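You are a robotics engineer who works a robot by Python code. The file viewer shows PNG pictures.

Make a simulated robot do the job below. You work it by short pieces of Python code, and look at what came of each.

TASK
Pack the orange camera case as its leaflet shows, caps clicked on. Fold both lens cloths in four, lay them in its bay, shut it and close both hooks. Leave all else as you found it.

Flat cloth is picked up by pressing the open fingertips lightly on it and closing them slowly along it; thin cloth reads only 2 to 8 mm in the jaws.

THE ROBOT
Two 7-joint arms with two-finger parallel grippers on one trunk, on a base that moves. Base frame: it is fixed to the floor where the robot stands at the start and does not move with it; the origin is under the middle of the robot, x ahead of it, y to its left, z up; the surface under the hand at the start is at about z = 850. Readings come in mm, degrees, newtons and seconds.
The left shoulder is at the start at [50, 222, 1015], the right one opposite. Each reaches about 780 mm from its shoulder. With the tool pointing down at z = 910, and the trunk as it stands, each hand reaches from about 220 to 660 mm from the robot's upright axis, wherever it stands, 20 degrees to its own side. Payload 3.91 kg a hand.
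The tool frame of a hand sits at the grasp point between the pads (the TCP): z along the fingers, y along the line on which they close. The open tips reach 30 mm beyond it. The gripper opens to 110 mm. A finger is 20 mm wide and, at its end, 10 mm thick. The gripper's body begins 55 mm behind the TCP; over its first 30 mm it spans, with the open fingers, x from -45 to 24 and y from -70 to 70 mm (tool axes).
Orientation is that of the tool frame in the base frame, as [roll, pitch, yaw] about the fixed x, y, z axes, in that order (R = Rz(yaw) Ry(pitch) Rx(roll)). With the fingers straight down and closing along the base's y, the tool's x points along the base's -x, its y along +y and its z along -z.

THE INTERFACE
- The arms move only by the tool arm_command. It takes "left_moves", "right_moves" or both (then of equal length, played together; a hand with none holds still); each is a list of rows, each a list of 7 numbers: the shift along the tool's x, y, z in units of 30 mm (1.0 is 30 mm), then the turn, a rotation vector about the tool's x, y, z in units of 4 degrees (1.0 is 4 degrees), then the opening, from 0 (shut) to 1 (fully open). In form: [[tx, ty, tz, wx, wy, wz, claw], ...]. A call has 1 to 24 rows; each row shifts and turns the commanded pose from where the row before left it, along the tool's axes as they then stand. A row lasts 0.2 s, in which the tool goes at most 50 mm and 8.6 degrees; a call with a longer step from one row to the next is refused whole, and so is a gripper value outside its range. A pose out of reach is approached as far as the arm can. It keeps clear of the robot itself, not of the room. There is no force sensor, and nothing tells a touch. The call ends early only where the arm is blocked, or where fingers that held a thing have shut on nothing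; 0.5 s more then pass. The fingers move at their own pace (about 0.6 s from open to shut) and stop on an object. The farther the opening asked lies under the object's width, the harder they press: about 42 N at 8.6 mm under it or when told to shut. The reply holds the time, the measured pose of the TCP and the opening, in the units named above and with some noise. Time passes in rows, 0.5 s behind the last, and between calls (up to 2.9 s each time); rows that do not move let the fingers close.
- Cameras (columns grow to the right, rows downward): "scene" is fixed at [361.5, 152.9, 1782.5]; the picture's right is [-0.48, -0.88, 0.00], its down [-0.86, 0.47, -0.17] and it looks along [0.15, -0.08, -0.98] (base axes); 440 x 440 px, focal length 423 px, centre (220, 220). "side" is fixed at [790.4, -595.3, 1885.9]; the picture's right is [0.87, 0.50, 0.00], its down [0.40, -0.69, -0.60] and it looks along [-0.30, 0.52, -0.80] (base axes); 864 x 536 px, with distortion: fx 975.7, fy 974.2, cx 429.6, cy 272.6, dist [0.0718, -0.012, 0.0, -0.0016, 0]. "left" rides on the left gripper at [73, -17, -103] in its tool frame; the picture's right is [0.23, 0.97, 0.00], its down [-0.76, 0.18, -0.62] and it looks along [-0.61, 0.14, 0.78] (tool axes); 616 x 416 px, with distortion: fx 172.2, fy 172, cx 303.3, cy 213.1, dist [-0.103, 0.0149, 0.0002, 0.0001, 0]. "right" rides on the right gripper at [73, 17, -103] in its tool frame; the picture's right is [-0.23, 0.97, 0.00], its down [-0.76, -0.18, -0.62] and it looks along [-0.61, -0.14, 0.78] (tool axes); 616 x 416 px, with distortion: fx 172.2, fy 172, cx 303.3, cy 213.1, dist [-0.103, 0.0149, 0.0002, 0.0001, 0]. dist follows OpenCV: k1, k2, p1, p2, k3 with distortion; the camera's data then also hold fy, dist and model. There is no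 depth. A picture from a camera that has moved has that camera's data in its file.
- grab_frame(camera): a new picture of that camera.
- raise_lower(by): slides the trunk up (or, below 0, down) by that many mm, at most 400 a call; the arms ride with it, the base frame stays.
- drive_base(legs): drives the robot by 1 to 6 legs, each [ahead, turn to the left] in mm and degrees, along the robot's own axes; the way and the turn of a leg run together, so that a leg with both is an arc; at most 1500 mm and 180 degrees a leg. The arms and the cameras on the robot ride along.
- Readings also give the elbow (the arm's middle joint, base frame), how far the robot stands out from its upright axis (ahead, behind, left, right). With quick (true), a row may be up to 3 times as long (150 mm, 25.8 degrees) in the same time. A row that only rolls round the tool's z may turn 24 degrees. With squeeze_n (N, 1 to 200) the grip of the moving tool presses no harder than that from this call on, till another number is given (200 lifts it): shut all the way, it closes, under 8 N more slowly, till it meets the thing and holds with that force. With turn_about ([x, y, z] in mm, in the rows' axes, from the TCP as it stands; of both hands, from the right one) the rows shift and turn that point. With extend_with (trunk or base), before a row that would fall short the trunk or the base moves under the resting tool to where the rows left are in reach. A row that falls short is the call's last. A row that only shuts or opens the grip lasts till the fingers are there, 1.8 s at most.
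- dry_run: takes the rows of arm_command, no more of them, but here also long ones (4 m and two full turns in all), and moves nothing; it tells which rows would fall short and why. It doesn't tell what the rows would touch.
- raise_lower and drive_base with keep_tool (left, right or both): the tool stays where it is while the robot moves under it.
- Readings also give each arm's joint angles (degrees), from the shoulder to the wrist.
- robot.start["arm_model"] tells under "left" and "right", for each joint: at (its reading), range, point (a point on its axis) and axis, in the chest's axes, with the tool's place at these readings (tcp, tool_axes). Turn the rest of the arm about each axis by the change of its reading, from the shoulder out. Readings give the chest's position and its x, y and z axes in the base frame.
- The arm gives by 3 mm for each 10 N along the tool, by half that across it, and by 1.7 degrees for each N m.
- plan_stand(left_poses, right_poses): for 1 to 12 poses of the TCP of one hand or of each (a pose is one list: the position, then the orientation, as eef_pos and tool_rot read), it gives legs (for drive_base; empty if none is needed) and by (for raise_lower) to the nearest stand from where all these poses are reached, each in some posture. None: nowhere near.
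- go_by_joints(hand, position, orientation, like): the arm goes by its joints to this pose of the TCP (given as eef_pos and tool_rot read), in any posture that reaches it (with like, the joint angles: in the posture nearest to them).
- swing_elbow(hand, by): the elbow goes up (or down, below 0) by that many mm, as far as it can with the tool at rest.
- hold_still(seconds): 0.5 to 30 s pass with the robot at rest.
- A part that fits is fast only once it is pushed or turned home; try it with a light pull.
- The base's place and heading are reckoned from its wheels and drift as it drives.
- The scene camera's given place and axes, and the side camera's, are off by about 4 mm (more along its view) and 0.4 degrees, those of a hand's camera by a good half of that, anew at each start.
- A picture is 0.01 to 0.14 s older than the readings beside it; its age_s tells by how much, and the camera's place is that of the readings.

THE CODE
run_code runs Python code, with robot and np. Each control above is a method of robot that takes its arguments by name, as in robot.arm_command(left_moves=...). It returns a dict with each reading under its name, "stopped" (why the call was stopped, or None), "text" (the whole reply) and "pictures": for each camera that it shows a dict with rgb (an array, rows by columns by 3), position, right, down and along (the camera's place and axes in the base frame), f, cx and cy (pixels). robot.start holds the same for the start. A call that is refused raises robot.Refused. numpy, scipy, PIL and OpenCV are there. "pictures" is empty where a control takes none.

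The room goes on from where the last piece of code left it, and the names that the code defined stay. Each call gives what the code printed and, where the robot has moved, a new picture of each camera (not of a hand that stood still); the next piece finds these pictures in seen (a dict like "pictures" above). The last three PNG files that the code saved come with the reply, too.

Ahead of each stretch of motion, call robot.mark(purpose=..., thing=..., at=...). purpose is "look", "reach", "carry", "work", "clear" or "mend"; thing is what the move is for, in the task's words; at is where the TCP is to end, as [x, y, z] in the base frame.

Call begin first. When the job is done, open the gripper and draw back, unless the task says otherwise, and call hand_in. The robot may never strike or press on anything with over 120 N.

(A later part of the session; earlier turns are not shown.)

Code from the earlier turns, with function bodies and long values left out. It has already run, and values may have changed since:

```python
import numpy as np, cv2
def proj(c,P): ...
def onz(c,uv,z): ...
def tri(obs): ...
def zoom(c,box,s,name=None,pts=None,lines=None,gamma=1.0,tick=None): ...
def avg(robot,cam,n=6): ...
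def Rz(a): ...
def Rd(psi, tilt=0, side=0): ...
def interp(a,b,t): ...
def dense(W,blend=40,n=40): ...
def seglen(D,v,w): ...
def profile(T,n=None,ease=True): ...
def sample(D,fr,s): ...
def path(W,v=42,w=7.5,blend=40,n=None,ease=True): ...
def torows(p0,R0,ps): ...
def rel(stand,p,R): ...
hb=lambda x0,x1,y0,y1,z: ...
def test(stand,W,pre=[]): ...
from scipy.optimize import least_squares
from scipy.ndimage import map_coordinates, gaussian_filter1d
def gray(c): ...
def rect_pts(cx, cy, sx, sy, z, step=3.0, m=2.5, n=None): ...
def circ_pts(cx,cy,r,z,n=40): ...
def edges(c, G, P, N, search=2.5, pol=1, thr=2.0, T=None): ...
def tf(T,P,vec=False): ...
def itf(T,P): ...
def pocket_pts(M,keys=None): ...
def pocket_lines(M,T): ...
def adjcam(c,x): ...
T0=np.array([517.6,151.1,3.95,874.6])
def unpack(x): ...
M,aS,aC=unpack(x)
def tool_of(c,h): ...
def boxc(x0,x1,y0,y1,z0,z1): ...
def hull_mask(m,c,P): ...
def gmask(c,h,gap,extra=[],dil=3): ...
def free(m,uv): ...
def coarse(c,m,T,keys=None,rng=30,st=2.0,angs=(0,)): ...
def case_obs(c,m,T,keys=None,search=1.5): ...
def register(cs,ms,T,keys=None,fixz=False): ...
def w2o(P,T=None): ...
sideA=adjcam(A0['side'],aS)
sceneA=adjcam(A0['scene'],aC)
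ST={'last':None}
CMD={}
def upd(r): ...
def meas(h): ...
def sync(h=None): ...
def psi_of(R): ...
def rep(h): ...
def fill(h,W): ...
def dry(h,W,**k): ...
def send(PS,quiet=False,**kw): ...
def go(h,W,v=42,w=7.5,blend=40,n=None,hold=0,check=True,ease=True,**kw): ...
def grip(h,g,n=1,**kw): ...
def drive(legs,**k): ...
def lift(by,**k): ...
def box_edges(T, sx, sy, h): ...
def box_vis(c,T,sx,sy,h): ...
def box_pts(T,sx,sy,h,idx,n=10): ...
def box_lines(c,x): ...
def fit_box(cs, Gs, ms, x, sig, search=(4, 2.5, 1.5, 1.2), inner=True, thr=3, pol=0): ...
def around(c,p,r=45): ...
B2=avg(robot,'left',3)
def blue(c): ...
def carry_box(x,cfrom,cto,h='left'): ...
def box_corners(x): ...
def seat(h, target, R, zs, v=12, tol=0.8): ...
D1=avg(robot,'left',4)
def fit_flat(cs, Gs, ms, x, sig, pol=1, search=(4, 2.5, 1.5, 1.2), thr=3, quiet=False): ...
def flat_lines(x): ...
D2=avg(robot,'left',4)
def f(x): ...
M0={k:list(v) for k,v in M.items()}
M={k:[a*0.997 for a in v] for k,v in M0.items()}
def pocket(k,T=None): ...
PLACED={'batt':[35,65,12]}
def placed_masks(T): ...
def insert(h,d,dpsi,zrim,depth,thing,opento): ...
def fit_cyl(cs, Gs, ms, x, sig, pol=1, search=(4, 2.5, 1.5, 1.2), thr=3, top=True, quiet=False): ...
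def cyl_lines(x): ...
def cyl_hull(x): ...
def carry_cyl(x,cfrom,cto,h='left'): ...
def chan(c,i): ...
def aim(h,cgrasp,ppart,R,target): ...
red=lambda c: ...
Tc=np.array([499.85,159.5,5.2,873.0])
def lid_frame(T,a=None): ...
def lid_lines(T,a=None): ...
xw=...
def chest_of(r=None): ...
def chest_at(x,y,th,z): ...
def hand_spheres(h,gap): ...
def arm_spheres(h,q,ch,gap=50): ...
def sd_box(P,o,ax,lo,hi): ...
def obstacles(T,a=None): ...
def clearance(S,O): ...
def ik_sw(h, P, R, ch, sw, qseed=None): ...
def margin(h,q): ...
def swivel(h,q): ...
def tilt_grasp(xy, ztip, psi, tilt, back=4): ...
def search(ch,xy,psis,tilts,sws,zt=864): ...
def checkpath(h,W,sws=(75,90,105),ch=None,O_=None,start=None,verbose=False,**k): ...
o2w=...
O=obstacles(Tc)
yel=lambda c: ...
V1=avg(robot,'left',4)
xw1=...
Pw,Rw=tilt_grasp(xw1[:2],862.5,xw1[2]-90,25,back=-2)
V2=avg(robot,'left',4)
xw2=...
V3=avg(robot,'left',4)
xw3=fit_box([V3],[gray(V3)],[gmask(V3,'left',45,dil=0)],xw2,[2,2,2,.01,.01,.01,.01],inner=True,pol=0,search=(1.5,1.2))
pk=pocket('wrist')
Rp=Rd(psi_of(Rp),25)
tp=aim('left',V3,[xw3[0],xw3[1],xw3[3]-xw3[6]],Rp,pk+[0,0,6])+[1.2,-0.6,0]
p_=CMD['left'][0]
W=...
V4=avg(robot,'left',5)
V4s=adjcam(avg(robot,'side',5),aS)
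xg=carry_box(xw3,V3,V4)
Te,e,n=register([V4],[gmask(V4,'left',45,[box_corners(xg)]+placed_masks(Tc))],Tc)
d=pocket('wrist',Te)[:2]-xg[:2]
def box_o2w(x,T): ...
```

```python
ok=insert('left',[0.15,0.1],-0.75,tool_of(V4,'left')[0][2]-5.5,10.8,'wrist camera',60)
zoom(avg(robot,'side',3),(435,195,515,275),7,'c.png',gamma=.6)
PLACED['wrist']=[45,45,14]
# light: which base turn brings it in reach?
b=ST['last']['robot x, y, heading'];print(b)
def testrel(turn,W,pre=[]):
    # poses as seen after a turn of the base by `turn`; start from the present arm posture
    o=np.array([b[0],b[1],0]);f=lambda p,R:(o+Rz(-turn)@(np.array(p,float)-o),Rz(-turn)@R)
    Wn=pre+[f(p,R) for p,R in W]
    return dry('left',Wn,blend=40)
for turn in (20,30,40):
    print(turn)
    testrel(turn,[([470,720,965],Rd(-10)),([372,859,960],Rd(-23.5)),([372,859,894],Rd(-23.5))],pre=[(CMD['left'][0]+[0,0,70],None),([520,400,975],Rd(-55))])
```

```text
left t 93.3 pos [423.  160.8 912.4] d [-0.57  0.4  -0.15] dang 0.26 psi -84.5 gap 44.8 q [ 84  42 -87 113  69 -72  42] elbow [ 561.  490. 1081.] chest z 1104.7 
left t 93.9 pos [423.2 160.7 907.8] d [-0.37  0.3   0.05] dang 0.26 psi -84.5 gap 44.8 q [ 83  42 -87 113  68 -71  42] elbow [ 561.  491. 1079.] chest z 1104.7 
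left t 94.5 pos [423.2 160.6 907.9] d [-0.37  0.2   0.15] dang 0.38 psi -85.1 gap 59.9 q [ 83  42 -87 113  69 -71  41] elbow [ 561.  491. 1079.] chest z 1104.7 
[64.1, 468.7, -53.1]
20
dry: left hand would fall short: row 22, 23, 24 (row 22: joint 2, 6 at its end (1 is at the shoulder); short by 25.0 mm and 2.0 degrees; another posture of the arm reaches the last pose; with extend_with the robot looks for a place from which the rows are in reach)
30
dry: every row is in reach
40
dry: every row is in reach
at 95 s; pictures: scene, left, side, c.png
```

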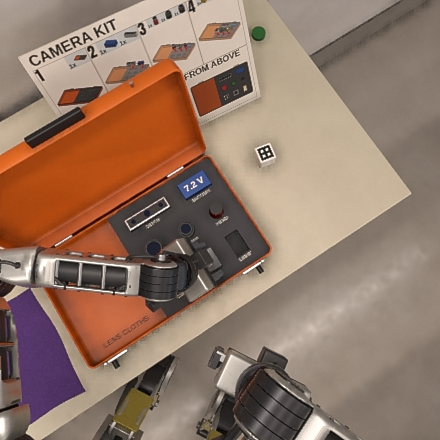

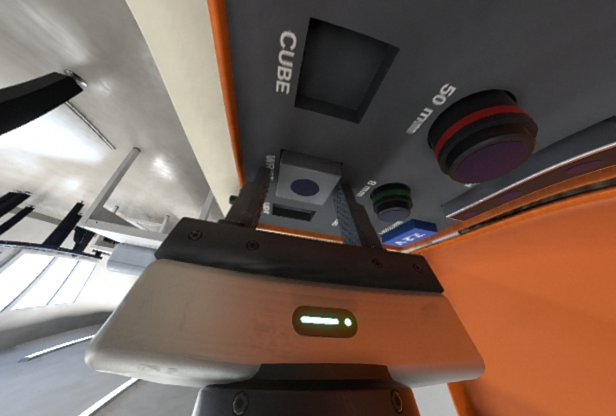

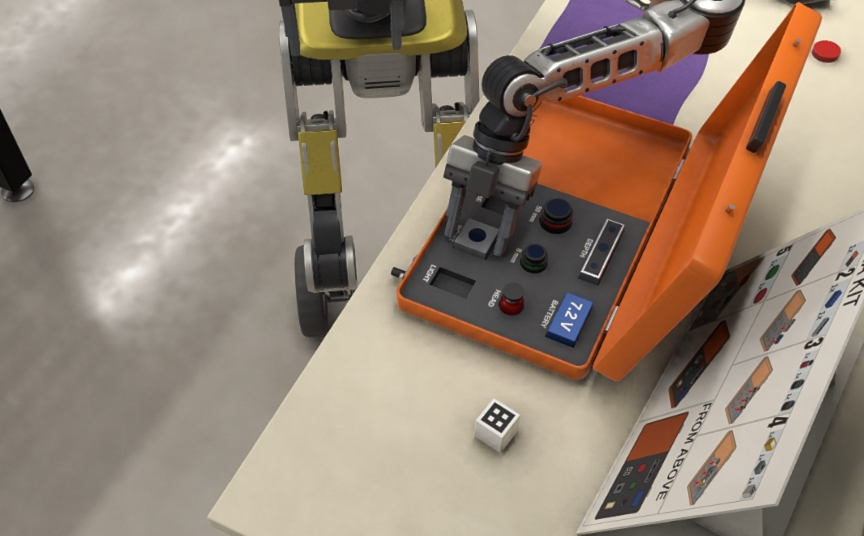

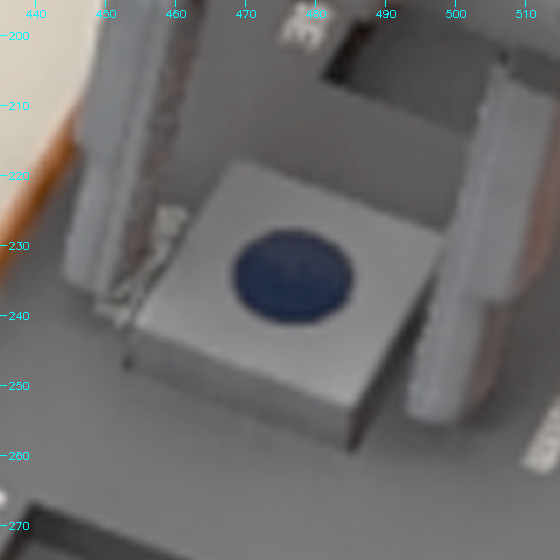

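```python
robot.mark(purpose='reach',thing='light',at=[372.,859.,894.])
o=np.array([b[0],b[1],0]);turn=33
hv=o+Rz(-turn)@(np.array([372,859,968.])-o);print(hv)
W=[(CMD['left'][0]+[0,6,65],None),([510,400,978],Rd(-66,8)),(hv,Rd(-23.5-turn),56)]
checkpath('left',W,blend=60,sws=(90,105))
go('left',W,blend=60,v=46)
drive([[0,turn]])
G1=avg(robot,'left',4);print(tool_of(G1,'left')[0])
xl=fit_box([G1],[yel(G1)],[gmask(G1,'left',56,dil=1)],[372,859,-23.5,876.5,49,29,27],[10,10,8,3,.3,.3,1],inner=False,pol=-1,search=(8,5,2.5,1.5))
zoom(G1,around(G1,[xl[0],xl[1],865],60),7,'a.png',lines=box_lines(G1,xl),gamma=.8)
```

```text
[534.9  628.34 968.  ]
sw 90 ((35.4, 'lid left', 6), 0, array([424., 162., 921.])) lowest 113 joint margin -112 miss 0
sw 105 ((28.0, 'lid left', 6), 6, array([437., 203., 974.])) lowest 113 joint margin -11 miss 0
left t 97.7 pos [534.6 629.1 967.8] d [-0.3   0.76 -0.2 ] dang 0.22 psi -56.7 gap 57.0 q [  91  131  -78  132   98 -100   -1] elbow [ 357.  851. 1107.] chest z 1105.5 
base [63.1, 472.5, -20.7] None
[377.72 856.03 967.8 ]
box [376.47 852.3  -23.32 872.8   48.63  29.32  27.25] med px 0.13 n 60
at 100 s; pictures: scene, right, left, side, a.png
```

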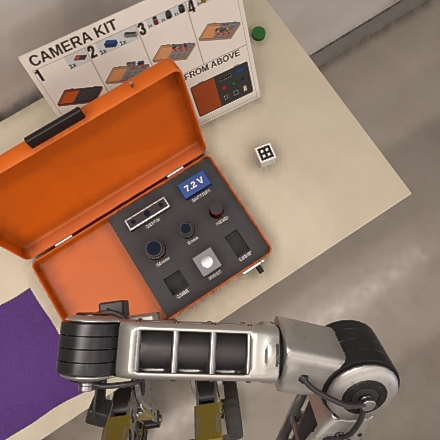

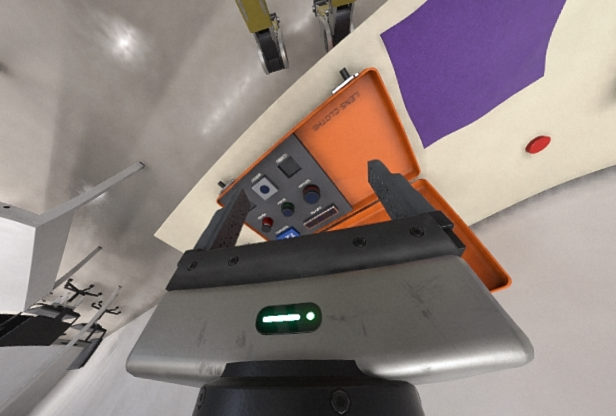

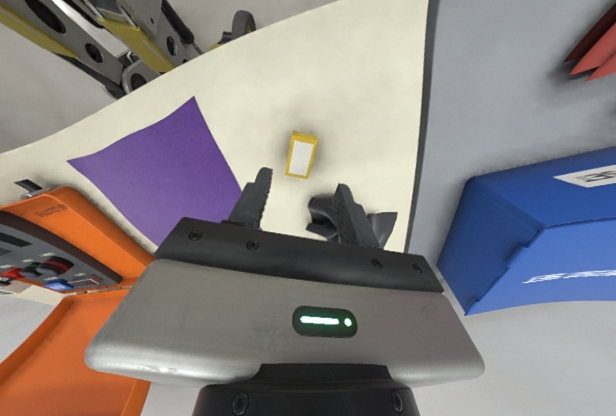

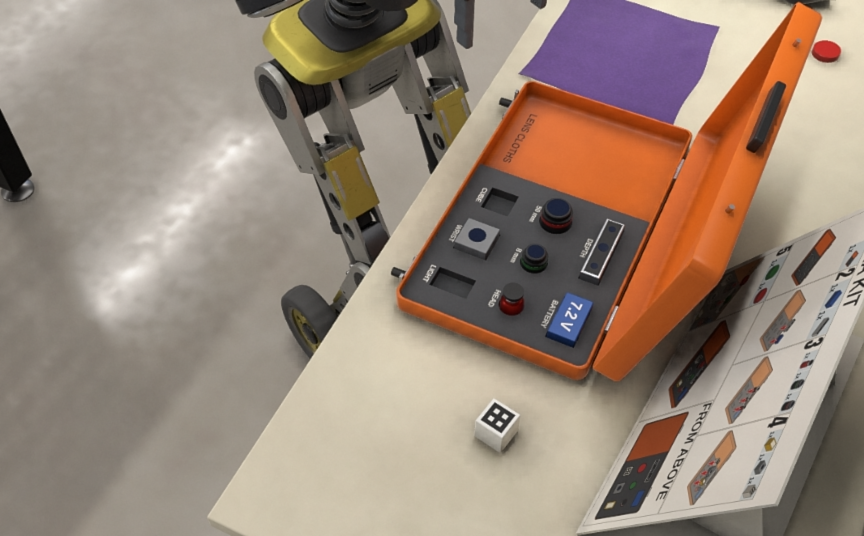

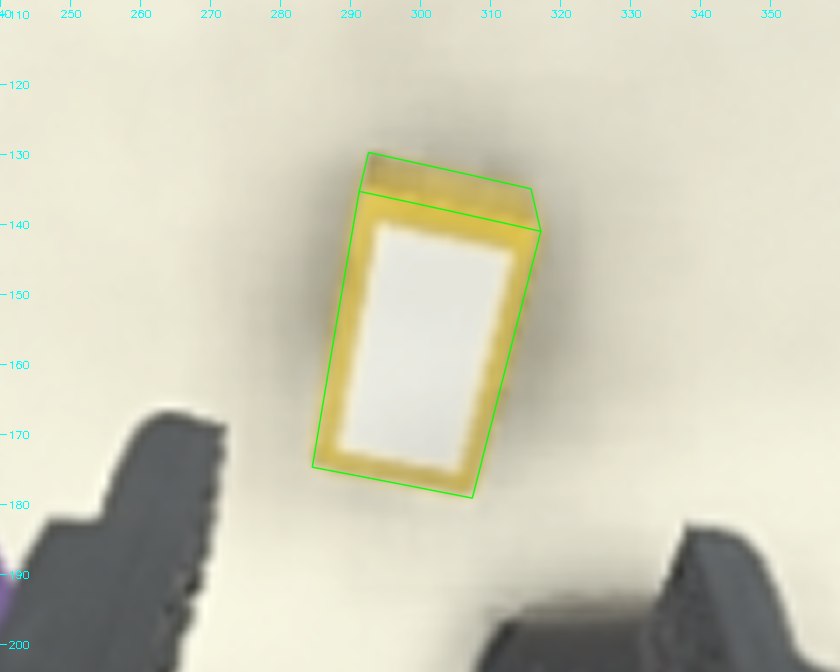

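```python
xlp=fit_flat([G1],[chan(G1,2)],[None],[xl[0]-1,xl[1],xl[2],876,41,21],[5,5,5,.1,3,3],pol=-1)
go('left',[([xlp[0],xlp[1],930],Rd(xlp[2]),50),([xlp[0],xlp[1],893.3],None,50)],v=30,blend=20)
G2=avg(robot,'left',4)
xlp=fit_flat([G1,G2],[chan(G1,2),chan(G2,2)],[None,None],xlp,[5,5,5,10,3,3],pol=-1)
print(tool_of(G2,'left')[0])
assert np.abs(xlp[:2]-tool_of(G2,'left')[0][:2]).max()<4
grip('left',18)
G3=avg(robot,'left',4)
xlp3=fit_flat([G3],[chan(G3,2)],[None],xlp,[3,3,3,.01,.01,.01],pol=-1)
xl3=np.r_[xlp3[:4],49,29,xlp3[3]-849.5]
zoom(G3,around(G3,[xl[0],xl[1],865],60),7,'a.png',lines=box_lines(G3,xl3),gamma=.8)
```

```text
flat [375.34 852.81 -23.44 876.    39.63  21.81] med px 0.05 n 44
left t 100.9 pos [375.1 853.3 892.8] d [-0.24  0.49 -0.5 ] dang 0.11 psi -23.4 gap 51.0 q [ 89 132 -95 134  87 -86   0] elbow [ 103.  947. 1105.] chest z 1105.0 
flat [376.17 852.72 -23.43 873.69  39.97  22.06] med px 0.08 n 88
[375.   853.09 892.58]
left t 101.5 pos [375.1 853.4 892.8] d [-0.24  0.59 -0.5 ] dang 0.11 psi -23.4 gap 28.9 q [ 89 132 -95 134  87 -86   0] elbow [ 103.  947. 1105.] chest z 1105.0 
flat [376.36 853.14 -23.24 873.69  39.97  22.06] med px 0.03 n 44
at 102 s; pictures: scene, left, side, a.png
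```

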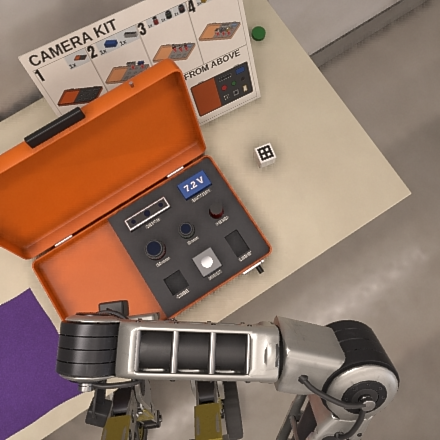

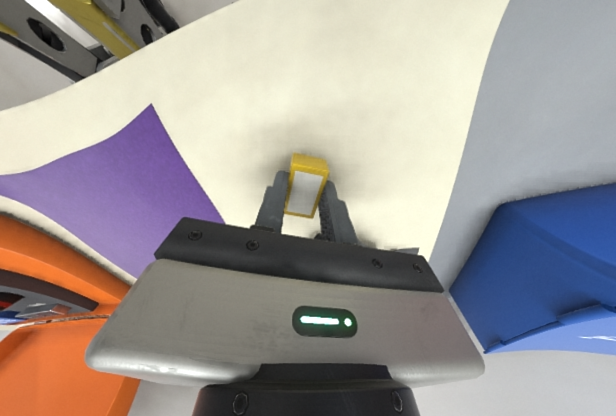

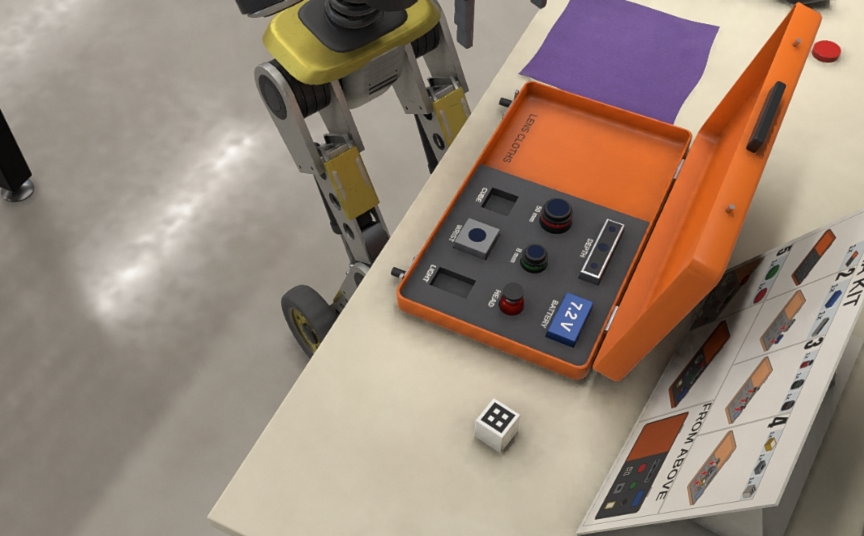

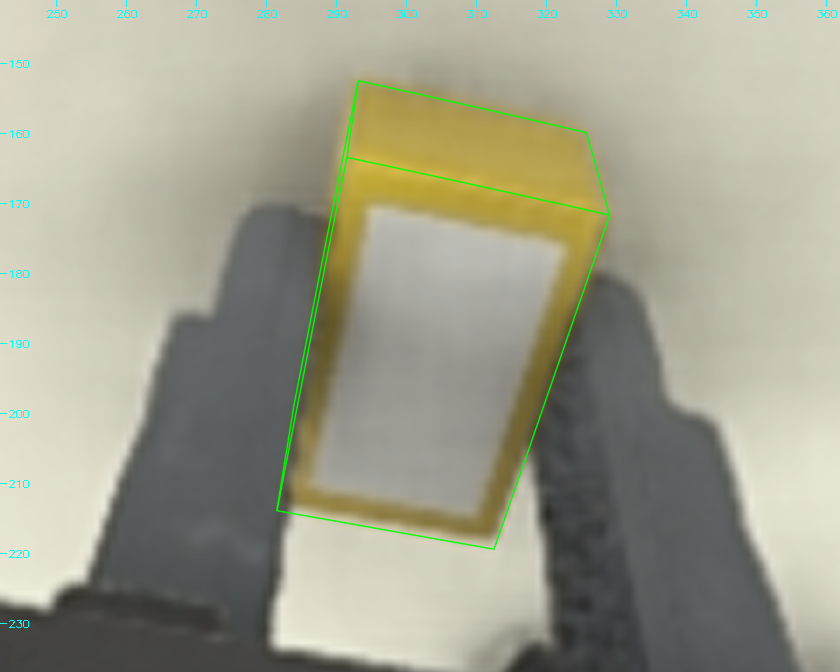

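```python
pk=pocket('light');Rp=Rd(Tc[2])
tp=aim('left',G3,[xl3[0],xl3[1],849.5],Rp,pk+[0,0,8])+[1.0,-0.5,0];print(tp)
robot.mark(purpose='carry',thing='light',at=[float(tp[0]),float(tp[1]),905.])
p_=CMD['left'][0]
go('left',[(p_+[2,-2,78],None)],v=36)
drive([[0,-33]])
p_=CMD['left'][0]
W=[([505,380,975],Rd(-25)),([tp[0],tp[1]+4,962],Rp),(tp,None)]
checkpath('left',W,blend=45,sws=(90,105))
go('left',W,blend=45,v=44)
G4=avg(robot,'left',5);G4s=adjcam(avg(robot,'side',5),aS)
xg=carry_box(xl3,G3,G4)
xe=fit_flat([G4],[chan(G4,2)],[None],np.r_[xg[:4],xlp3[4:]],[3,3,3,.01,.01,.01],pol=-1,search=(1.5,1.2));print(xg)
m=gmask(G4,'left',29,[box_corners(xg)]+placed_masks(Tc))
t=coarse(G4,m,Tc,rng=8,st=1.0)
Te,e,n=register([G4],[m],t);d=pocket('light',Te)[:2]-xg[:2];print(Te,e,n,'err',d,Te[2]-xg[2],'height',xg[3]-xg[6]-Te[3])
zoom(G4,(230,100,616,280),3.4,'a.png',lines=box_lines(G4,xg)+pocket_lines(M,Te),gamma=.6)
zoom(G4s,(410,235,490,315),9,'b.png',lines=box_lines(G4s,box_o2w(xg,Te))+pocket_lines(M0,T0),gamma=.6)
```

```text
[430.09  79.15 924.1 ]
left t 102.8 pos [376.7 850.7 971.2] d [-0.64 -0.11 -0.1 ] dang 0.11 psi -23.4 gap 28.9 q [ 88 130 -76 133 100 -99   1] elbow [ 109.  949. 1115.] chest z 1104.9 
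base [62.1, 470.5, -53.3] None
sw 90 ((41.9, 'lid left', 6), 26, array([469., 237., 969.])) lowest 123 joint margin -23 miss 0
sw 105 ((29.5, 'lid left', 6), 25, array([472., 251., 969.])) lowest 123 joint margin -107 miss 0
left t 108.2 pos [429.9  79.4 923.7] d [-0.19  0.25 -0.4 ] dang 0.24 psi 5.1 gap 28.6 q [ 85  13 -80  67  82 -96 111] elbow [ 488.  361. 1085.] chest z 1105.1 
flat [431.19  79.99   5.07 904.67  39.97  22.06] med px 0.05 n 44
[431.17  79.99   5.23 904.67  49.    29.    24.19]
[498.12 157.77   3.76 872.36] 0.15344261840677081 65 err [-4.6   0.34] -1.4719533945280823 height 8.125600688714712
at 108 s; pictures: scene, right, left, side, a.png, b.png
```

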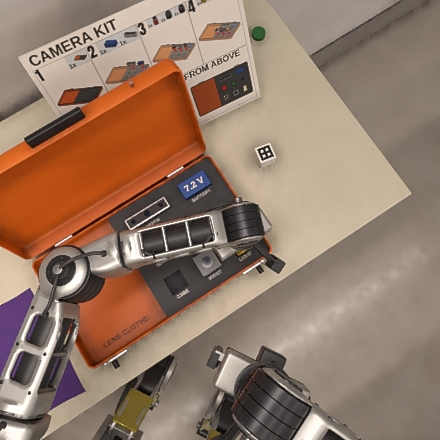

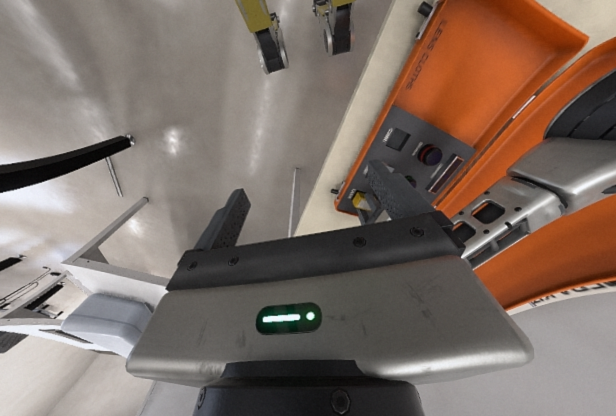

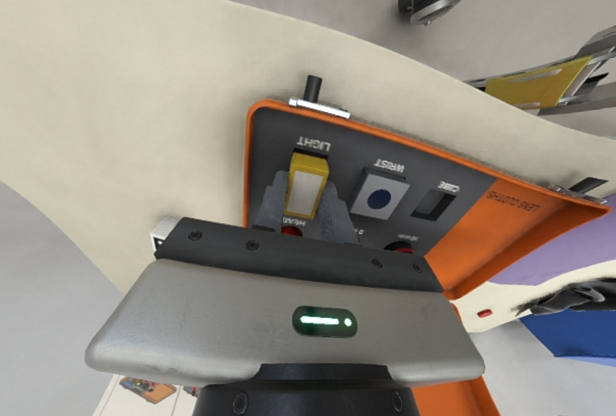

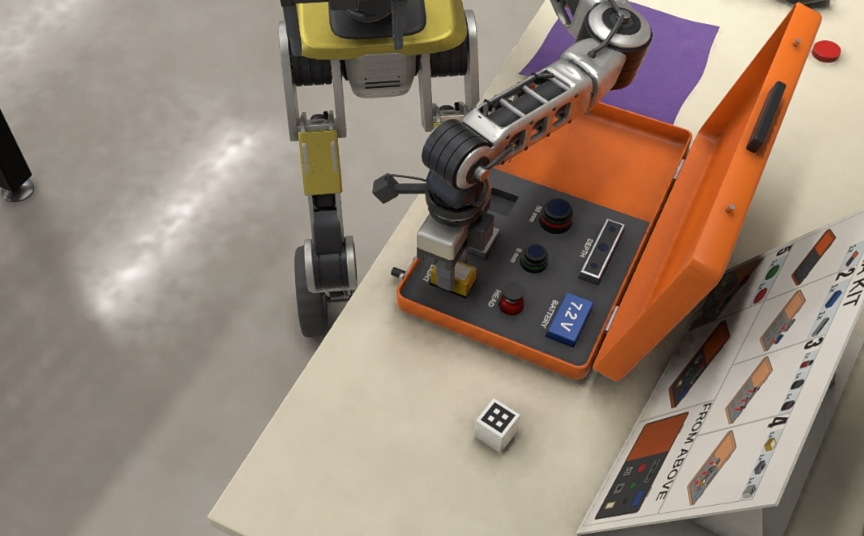

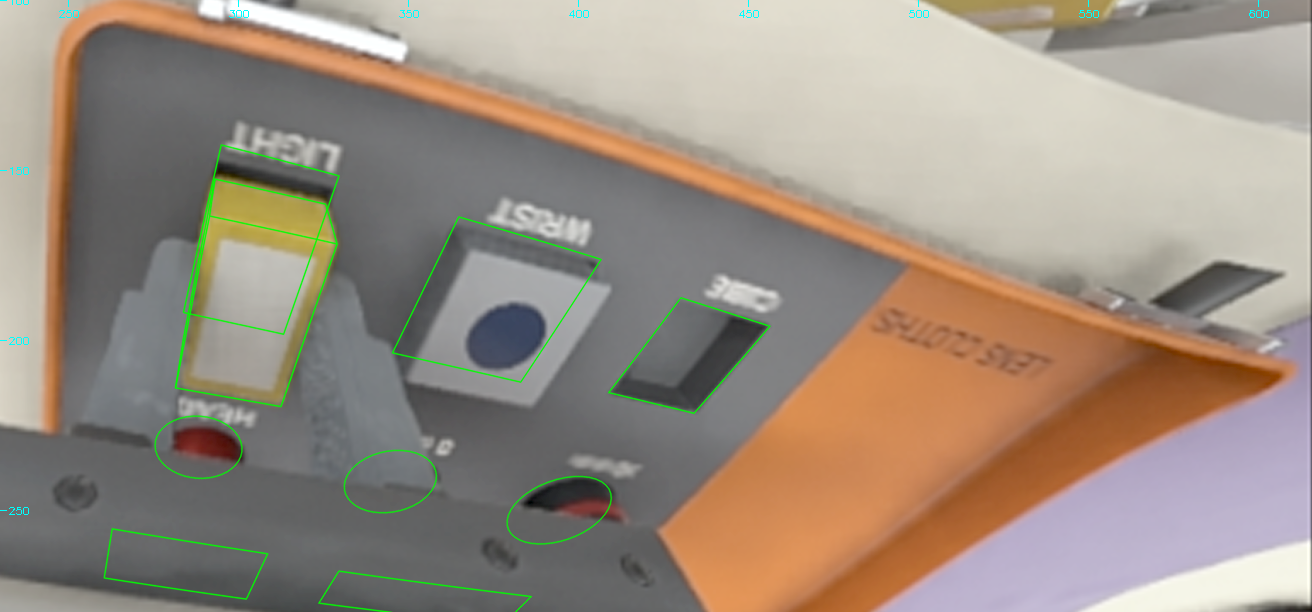

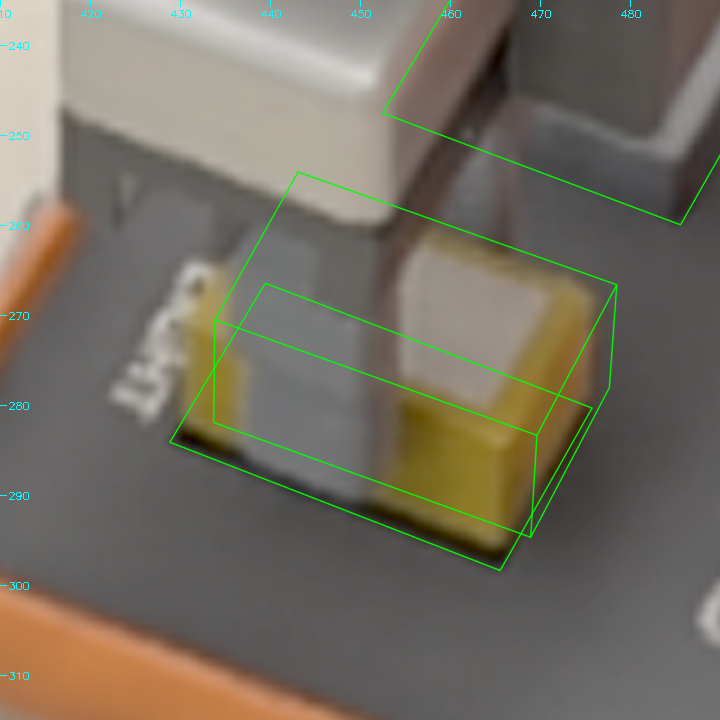

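```python
def foamgray(c):
    G=gray(c);med=cv2.medianBlur(G.astype(np.uint8),25).astype(np.float32);return np.minimum(G,med*1.08+2)
def case_obs(c,m,T,keys=None,search=1.5):
    P,N,K=pocket_pts(M,keys);G=foamgray(c)
    q,n,ok,st=edges(c,G,tf(T,P),tf(T,N,True),search=search,thr=2.5)
    out=q+1.2*n;ok&=free(m,q)&(map_coordinates(gray(c),[out[:,1],out[:,0]],order=1,mode='nearest')<150)
    return P[ok],q[ok],n[ok]
m=gmask(G4,'left',29,[box_corners(xg)]+placed_masks(Tc),dil=1)
Te,e,n=register([G4],[m],Tc+[-0.5,-1,0,0]);d=pocket('light',Te)[:2]-xg[:2];print(Te,e,n,'err',d,Te[2]-xg[2],'height',xg[3]-xg[6]-Te[3])
zoom(G4,(260,125,470,260),6,'a.png',lines=box_lines(G4,xg)+pocket_lines(M,Te),gamma=.6)
zoom(G4s,(410,235,490,315),9,'b.png',lines=box_lines(G4s,box_o2w(xg,Te))+pocket_lines(M0,T0),gamma=.6)
```

```text
[500.01 160.25   5.13 871.93] 0.06452578493204796 75 err [-0.84  1.13] -0.10400335841380581 height 8.553033058640494
at 108 s; pictures: a.png, b.png
```

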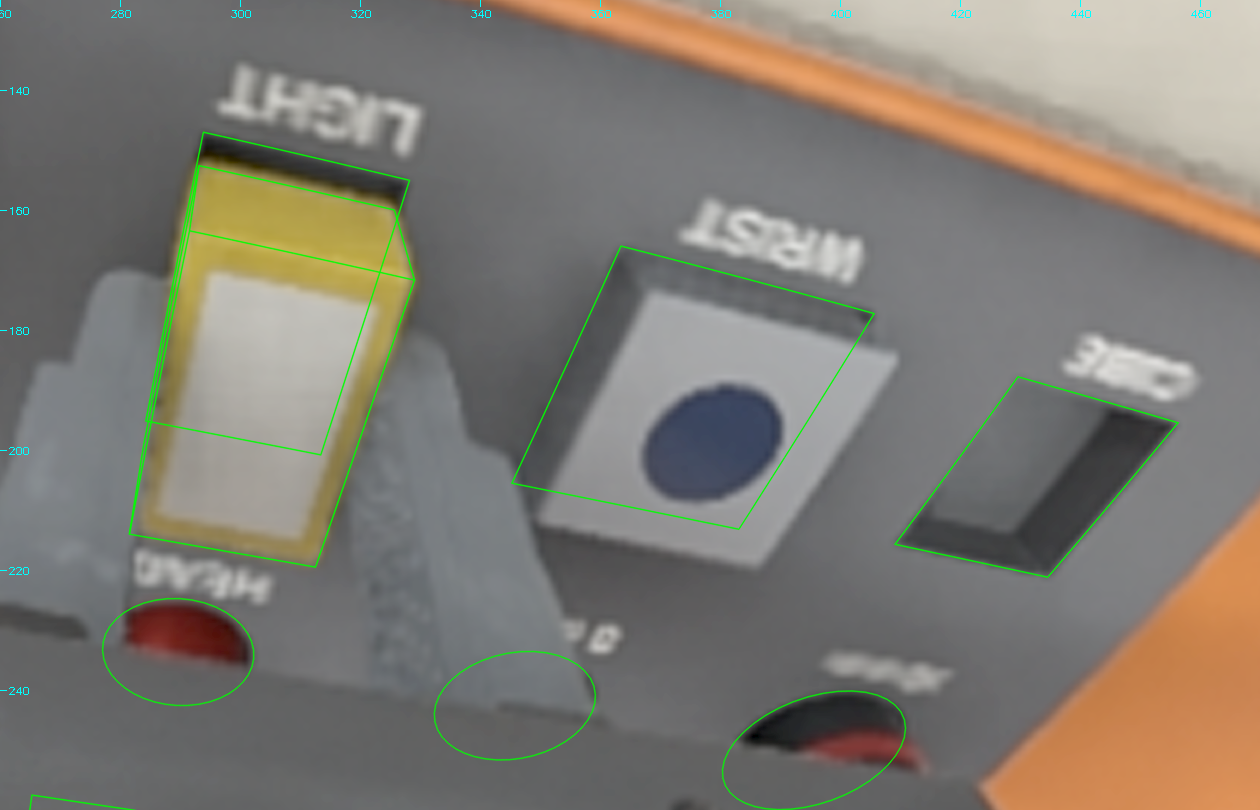

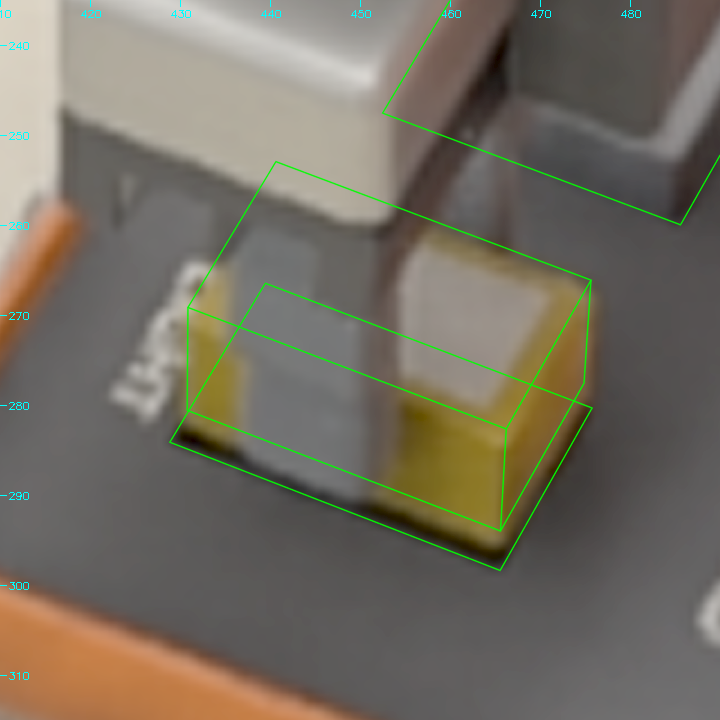

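```python
ok=insert('left',[-0.7,1.6],0,tool_of(G4,'left')[0][2]-7.8,10.8,'light',46)
zoom(avg(robot,'side',3),(410,235,490,315),7,'c.png',gamma=.6)
PLACED['light']=[49,29,14]
xr=fit_cyl([D1,D2,B2],[chan(D1,1),chan(D2,1),chan(B2,1)],[None]*3,[698,791,849.7,21,860,21,9],[5,5,.3,2,5,2,1],search=(5,4,2.5,1.5))
if ok:
    robot.mark(purpose='reach',thing='red cap',at=[float(xr[0]),float(xr[1]),882.])
    W=[(CMD['left'][0]+[0,3,66],None),([520,420,978],Rd(0)),([600,650,970],Rd(10)),([xr[0],xr[1],940],Rd(15),66)]
    checkpath('left',W,blend=60,sws=(90,105))
    go('left',W,blend=60,v=46)
    K1=avg(robot,'left',4)
    xr1=fit_cyl([K1],[chan(K1,1)],[gmask(K1,'left',66,dil=1)],xr,[5,5,.3,.5,1,.5,1],search=(4,2.5,1.5))
    zoom(K1,around(K1,[xr[0],xr[1],855],50),7,'a.png',lines=cyl_lines(xr1),gamma=.8)
```

```text
left t 109.3 pos [429.4  80.9 909.6] d [ 0.01  0.15 -0.19] dang 0.30 psi 5.0 gap 28.6 q [ 84  14 -80  67  82 -95 111] elbow [ 489.  363. 1077.] chest z 1105.1 
left t 109.8 pos [429.4  80.8 906.4] d [0.01 0.05 1.41] dang 0.30 psi 5.0 gap 28.6 q [ 84  14 -81  67  81 -95 111] elbow [ 489.  363. 1075.] chest z 1105.1 
left t 110.3 pos [429.4  80.6 906.4] d [ 0.01 -0.15  1.41] dang 0.22 psi 5.0 gap 45.6 q [ 84  14 -81  67  81 -95 111] elbow [ 489.  362. 1076.] chest z 1105.1 
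cyl [698.09 791.45 848.32  20.85 856.9   20.6    9.  ] med px 0.16 n 151
sw 90 ((40.1, 'lid left', 16), 26, array([570., 562., 973.])) lowest 124 joint margin -102 miss 0
sw 105 ((30.5, 'lid left', 6), 10, array([474., 249., 974.])) lowest 124 joint margin -11 miss 0
left t 114.9 pos [697.4 791.6 941.1] d [-0.69  0.15  1.1 ] dang 0.33 psi 14.9 gap 67.0 q [ 85 119 -84  78  93 -91  26] elbow [ 411.  830. 1124.] chest z 1109.5 
cyl [698.03 791.52 848.28  20.57 857.27  20.67   9.  ] med px 0.06 n 60
at 115 s; pictures: scene, left, side, c.png, a.png
```

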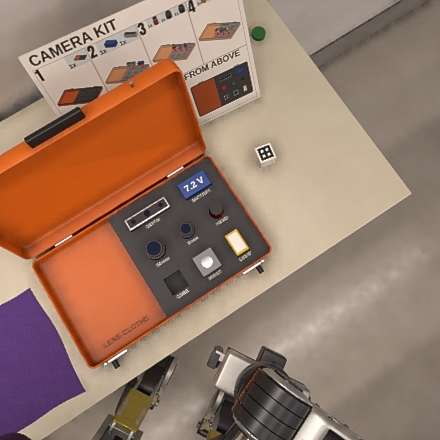

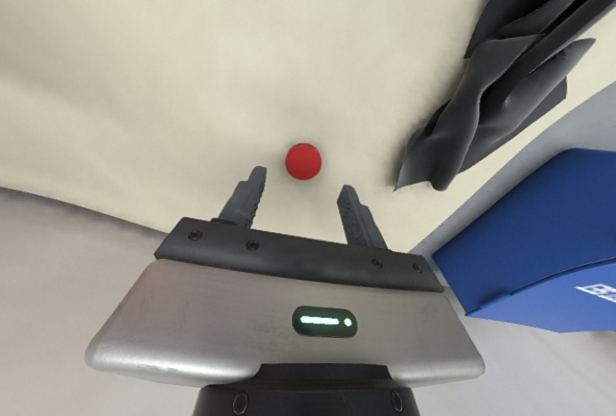

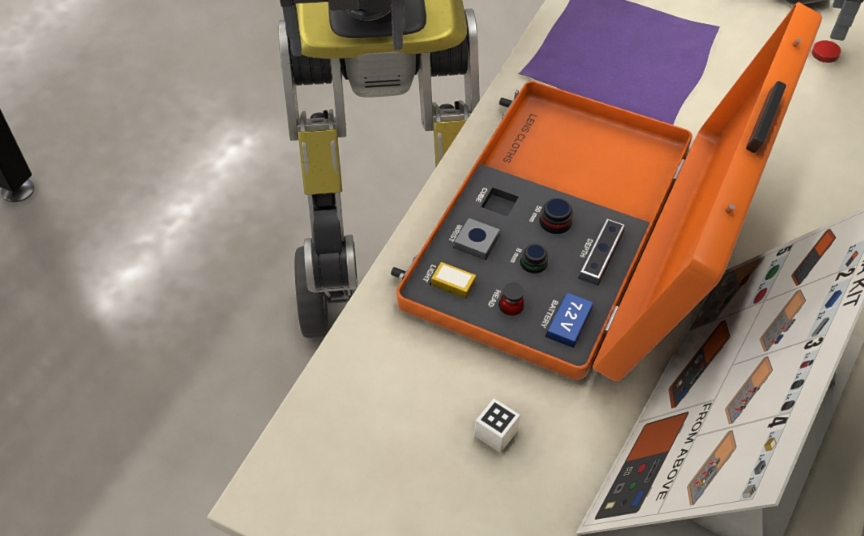

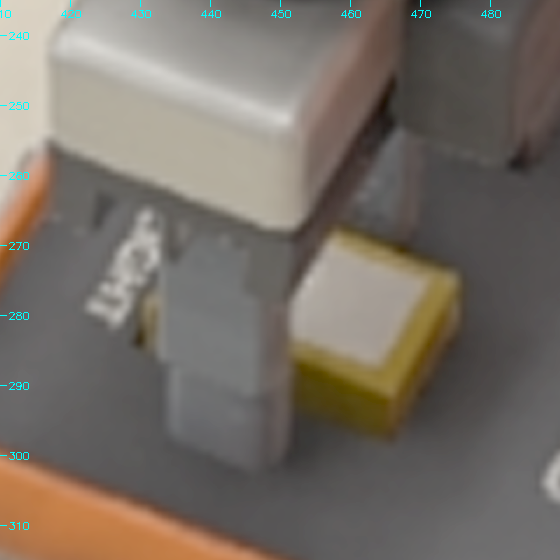

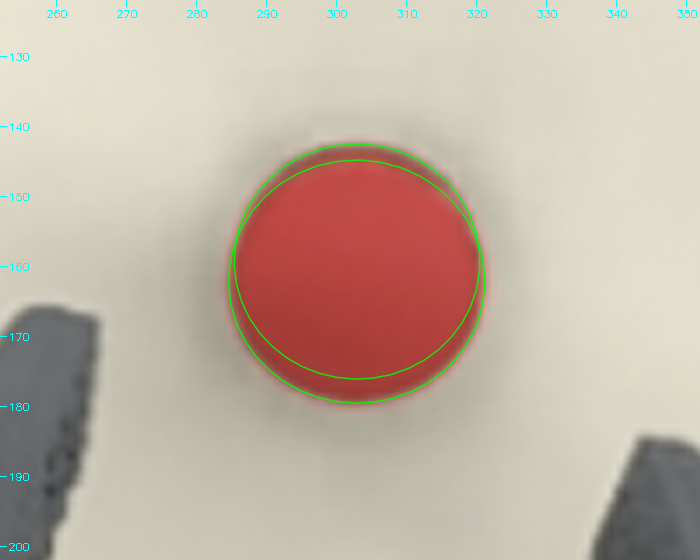

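```python
go('left',[([xr1[0]+.6,xr1[1]-.5,905],Rd(15),60),([xr1[0]+.6,xr1[1]-.5,880.6],None,60)],v=24,blend=15)
K2=avg(robot,'left',4)
xr2=fit_cyl([K1,K2],[chan(K1,1),chan(K2,1)],[gmask(K1,'left',66,dil=1),gmask(K2,'left',60,dil=1)],xr1,[5,5,2,.5,2,.5,1],search=(2.5,1.5,1.2))
print(tool_of(K2,'left')[0])
grip('left',30)
K3=avg(robot,'left',4)
xr3=fit_cyl([K3],[chan(K3,1)],[gmask(K3,'left',41,dil=0)],xr2,[2,2,.01,.01,.01,.01,1],search=(2.5,1.5))
zoom(K3,around(K3,[xr[0],xr[1],855],50),7,'a.png',lines=cyl_lines(xr3),gamma=.8)
print(w2o(onz(sceneA,(258.4,33),863),Tc), w2o(tri([(sideA,(497.5,416.5)),(sceneA,(265,152.2))])[0],Tc))
```

```text
left t 116.1 pos [698.3 791.4 880.7] d [-0.33  0.38  0.1 ] dang 0.25 psi 14.9 gap 61.0 q [ 86 118 -97  77  94 -81  26] elbow [ 415.  828. 1115.] chest z 1109.5 
cyl [697.78 791.53 848.41  20.44 857.7   20.67   9.  ] med px 0.10 n 120
[698.42 791.56 880.68]
left t 116.6 pos [698.3 791.3 881.7] d [-0.33  0.28  1.1 ] dang 0.25 psi 14.9 gap 40.5 q [ 86 118 -96  77  94 -81  26] elbow [ 415.  828. 1115.] chest z 1109.5 
cyl [697.77 791.49 848.41  20.44 857.7   20.67   9.  ] med px 0.11 n 41
[ 851.87 -205.05  861.4 ] [576.52 -69.11 886.4 ]
at 117 s; pictures: scene, left, side, a.png
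```

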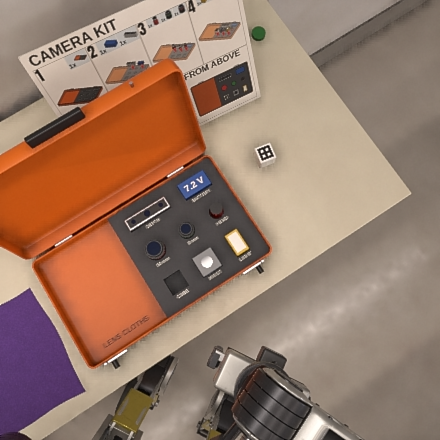

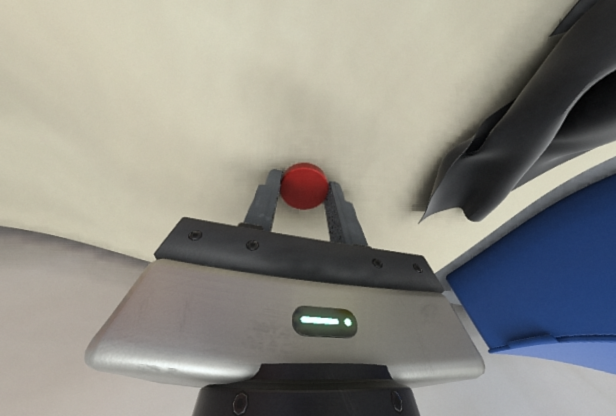

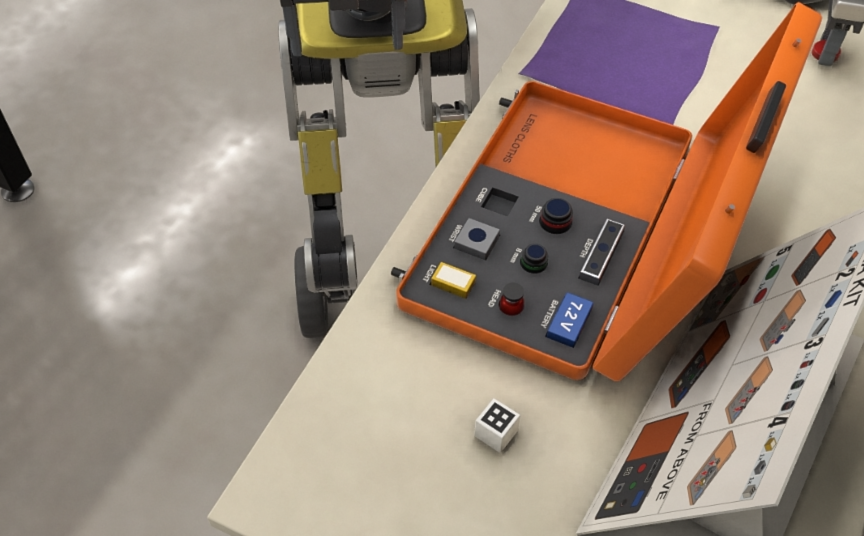

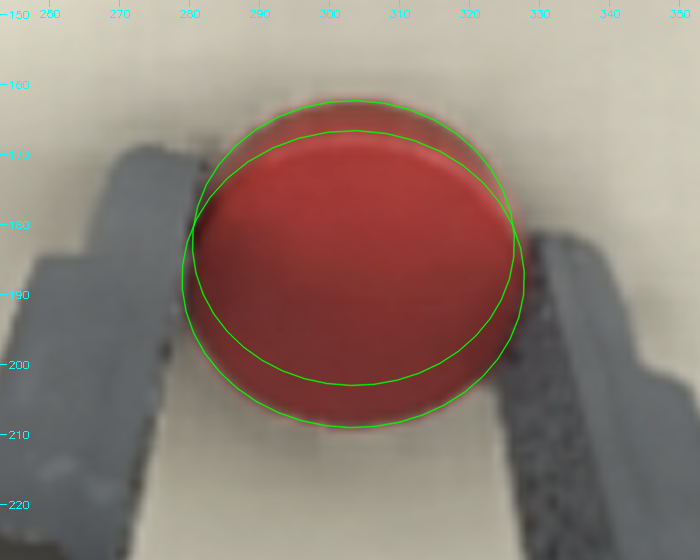

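```python
robot.mark(purpose='carry',thing='red cap',at=[250.,405.,990.])
p_=CMD['left'][0]
W=[(p_+[-2,-2,60],None),([560,620,975],Rd(-15)),([445,380,990],Rd(-65))]
checkpath('left',W,blend=60,sws=(90,105))
go('left',W,blend=60,v=44)
robot.mark(purpose='reach',thing='calibration cube',at=[576.,-69.,896.])
drive([[0,-30.5],[433,0],[0,113.5]])
Q0={k:avg(robot,k,4) for k in ('left','right')}
m=gmask(Q0['right'],'right',110)
zoom(Q0['right'],(150,60,470,260),4,'a.png',lines=pocket_lines(M,Tc),gamma=.6)
rep('left');rep('right')
```

```text
sw 90 ((77.7, 'lid left', 36), 24, array([529., 556., 979.])) lowest 93 joint margin -4 miss 0
sw 105 ((77.8, 'lid left', 36), 24, array([529., 556., 979.])) lowest 93 joint margin -95 miss 0
left t 120.1 pos [444.8 380.6 989.9] d [-0.2  0.6 -0.1] dang 0.14 psi -65.0 gap 40.5 q [  86   70  -69  135  102 -103   54] elbow [ 563.  635. 1109.] chest z 1110.0 
base [128.0, 48.8, 28.8] None
left t 128.9 pos [269.  408.  990.2] d [0. 0. 0.] dang 0.00 psi 16.9 gap 40.5 q [  86   70  -69  135  102 -104   54] elbow [  35.  561. 1109.] chest z 1110.0 
right t 128.9 pos [ 445.3  161.1 1136.5] d [0. 0. 0.] dang 0.00 psi 28.7 gap 109.9 q [ 127   25  -90  102  -54   98 -100] elbow [ 521. -113. 1277.] chest z 1110.0
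at 129 s; pictures: scene, right, left, side, a.png
```

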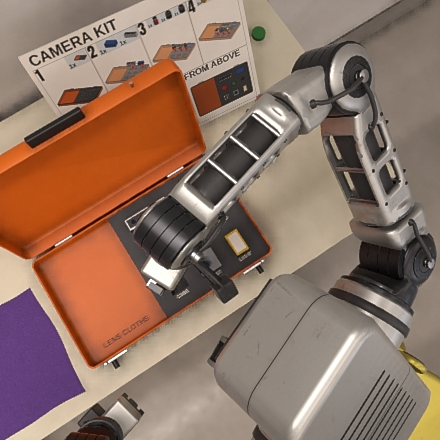

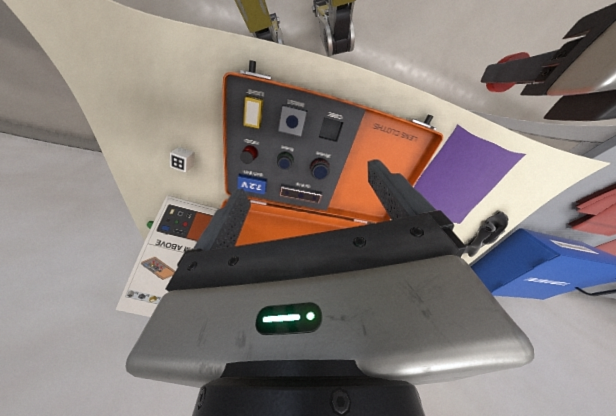

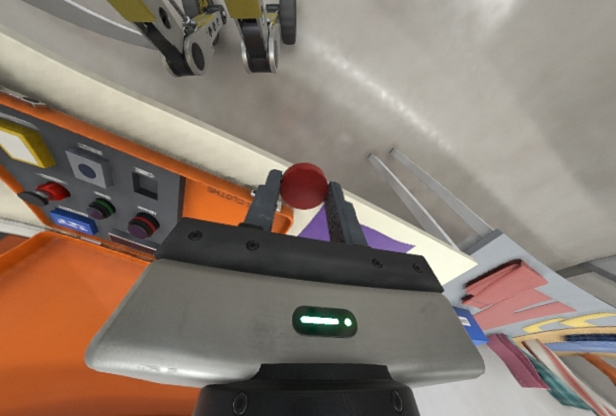

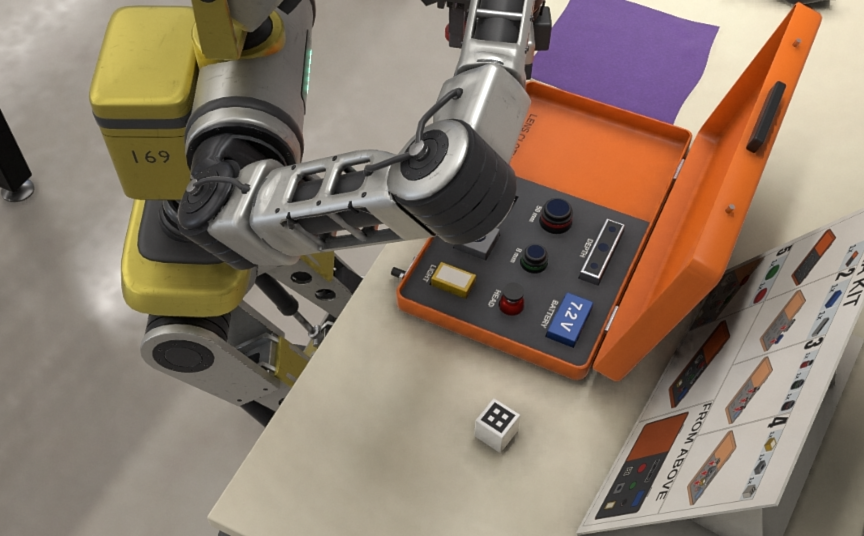

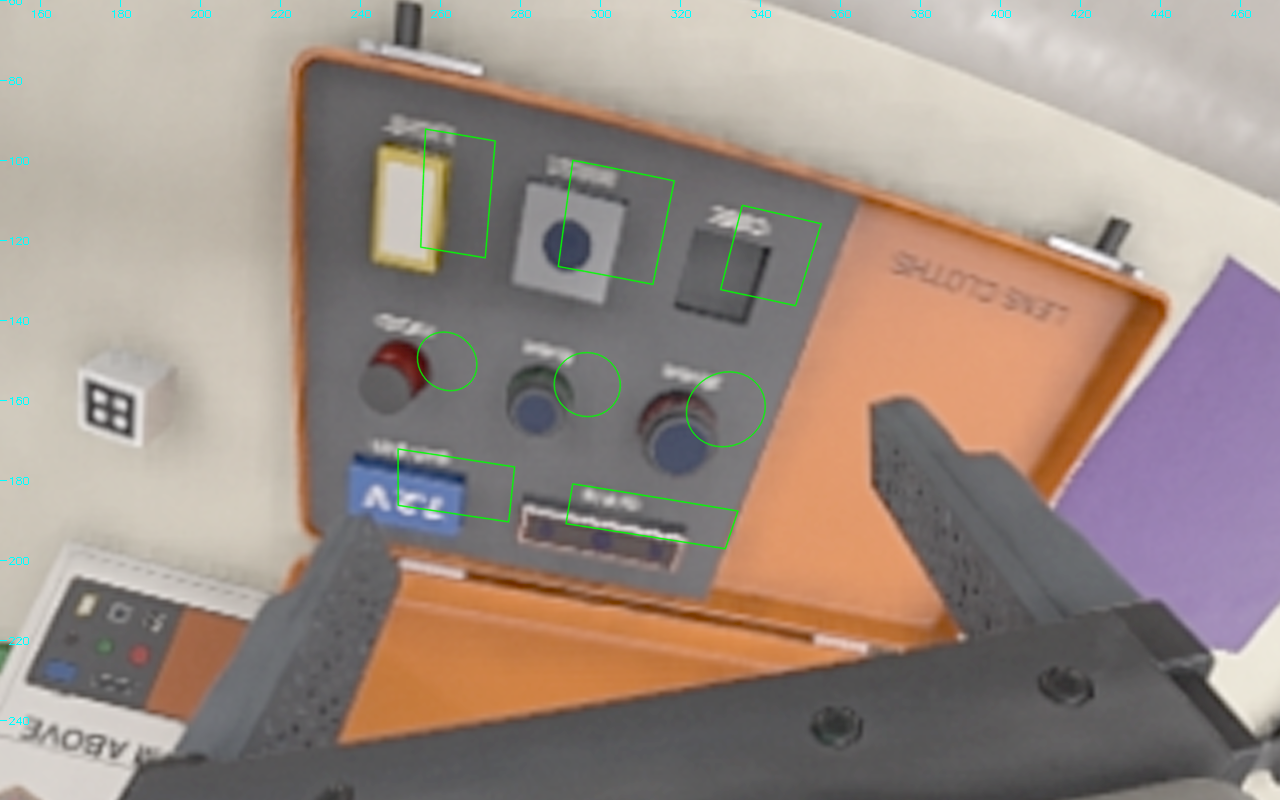

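```python
def reg_pts(c,pairs,T):
    P=np.array([[M[k][0],M[k][1],z] for k,z,u in pairs]);U=np.array([u for k,z,u in pairs],float)
    sol=least_squares(lambda t:np.r_[(proj(c,tf(t,P))-U).ravel(),(t[3]-872.5)*0.3],T);print(sol.x,np.abs(sol.fun).max());return sol.x
TA=Tc.copy()
TB=reg_pts(Q0['right'],[('light',13,(253,112)),('wrist',13,(291.5,121)),('cube',0,(330.5,128.5)),('l8',24,(284,162.5)),('l50',29,(319.5,171.5))],Tc)
Tc=TB.copy();O=obstacles(Tc)
cw=w2o(tri([(sideA,(497.5,416.5)),(sceneA,(265,152.2))])[0],Tc);print('cube',cw,onz(Q0['right'],(177.5,162),886))
xq=fit_flat([sideA,sceneA],[gray(sideA),gray(sceneA)],[None,None],[*o2w(cw)[:2],-6,888,27,27],[5,5,5,5,3,3],search=(2,1.5,1.2))
angq=xq[2]-T0[2]+Tc[2];print(angq)
robot.mark(purpose='reach',thing='calibration cube',at=[float(cw[0]),float(cw[1]),896.])
W=[([540,10,1030],Rd(10),80),([cw[0],cw[1],965],Rd(angq),62)]
checkpath('right',W,blend=80,sws=(60,90))
go('right',W,blend=80,v=44)
Q1=avg(robot,'right',4)
xq1=fit_flat([Q1],[gray(Q1)],[None],[cw[0],cw[1],angq,886,xq[4],xq[5]],[5,5,5,.1,1,1],search=(4,2.5,1.5))
zoom(Q1,around(Q1,cw,50),7,'a.png',lines=flat_lines(xq1),gamma=.8)
```

```text
[512.35 136.54   2.4  870.39] 1.0844772592544984
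cube [577.75 -95.54 883.79] [577.75 -93.68 886.  ]
flat [589.32 -79.24  -6.99 886.88  28.74  28.77] med px 0.05 n 80
-8.539738565840032
sw 60 ((89.3, 'lid right', 32), 39, array([578., -96., 965.])) lowest 164 joint margin -29 miss 0
sw 90 ((89.3, 'lid right', 32), 39, array([578., -96., 965.])) lowest 164 joint margin 6 miss 0
right t 131.4 pos [577.7 -95.6 964.8] d [-0.05 -0.06 -0.2 ] dang 0.23 psi -8.6 gap 61.8 q [ 115   83 -106  124  -83   95 -102] elbow [ 461. -358. 1127.] chest z 1109.9 
flat [578.42 -94.2   -8.46 886.    28.6   28.62] med px 0.07 n 40
at 131 s; pictures: scene, right, side, a.png
```

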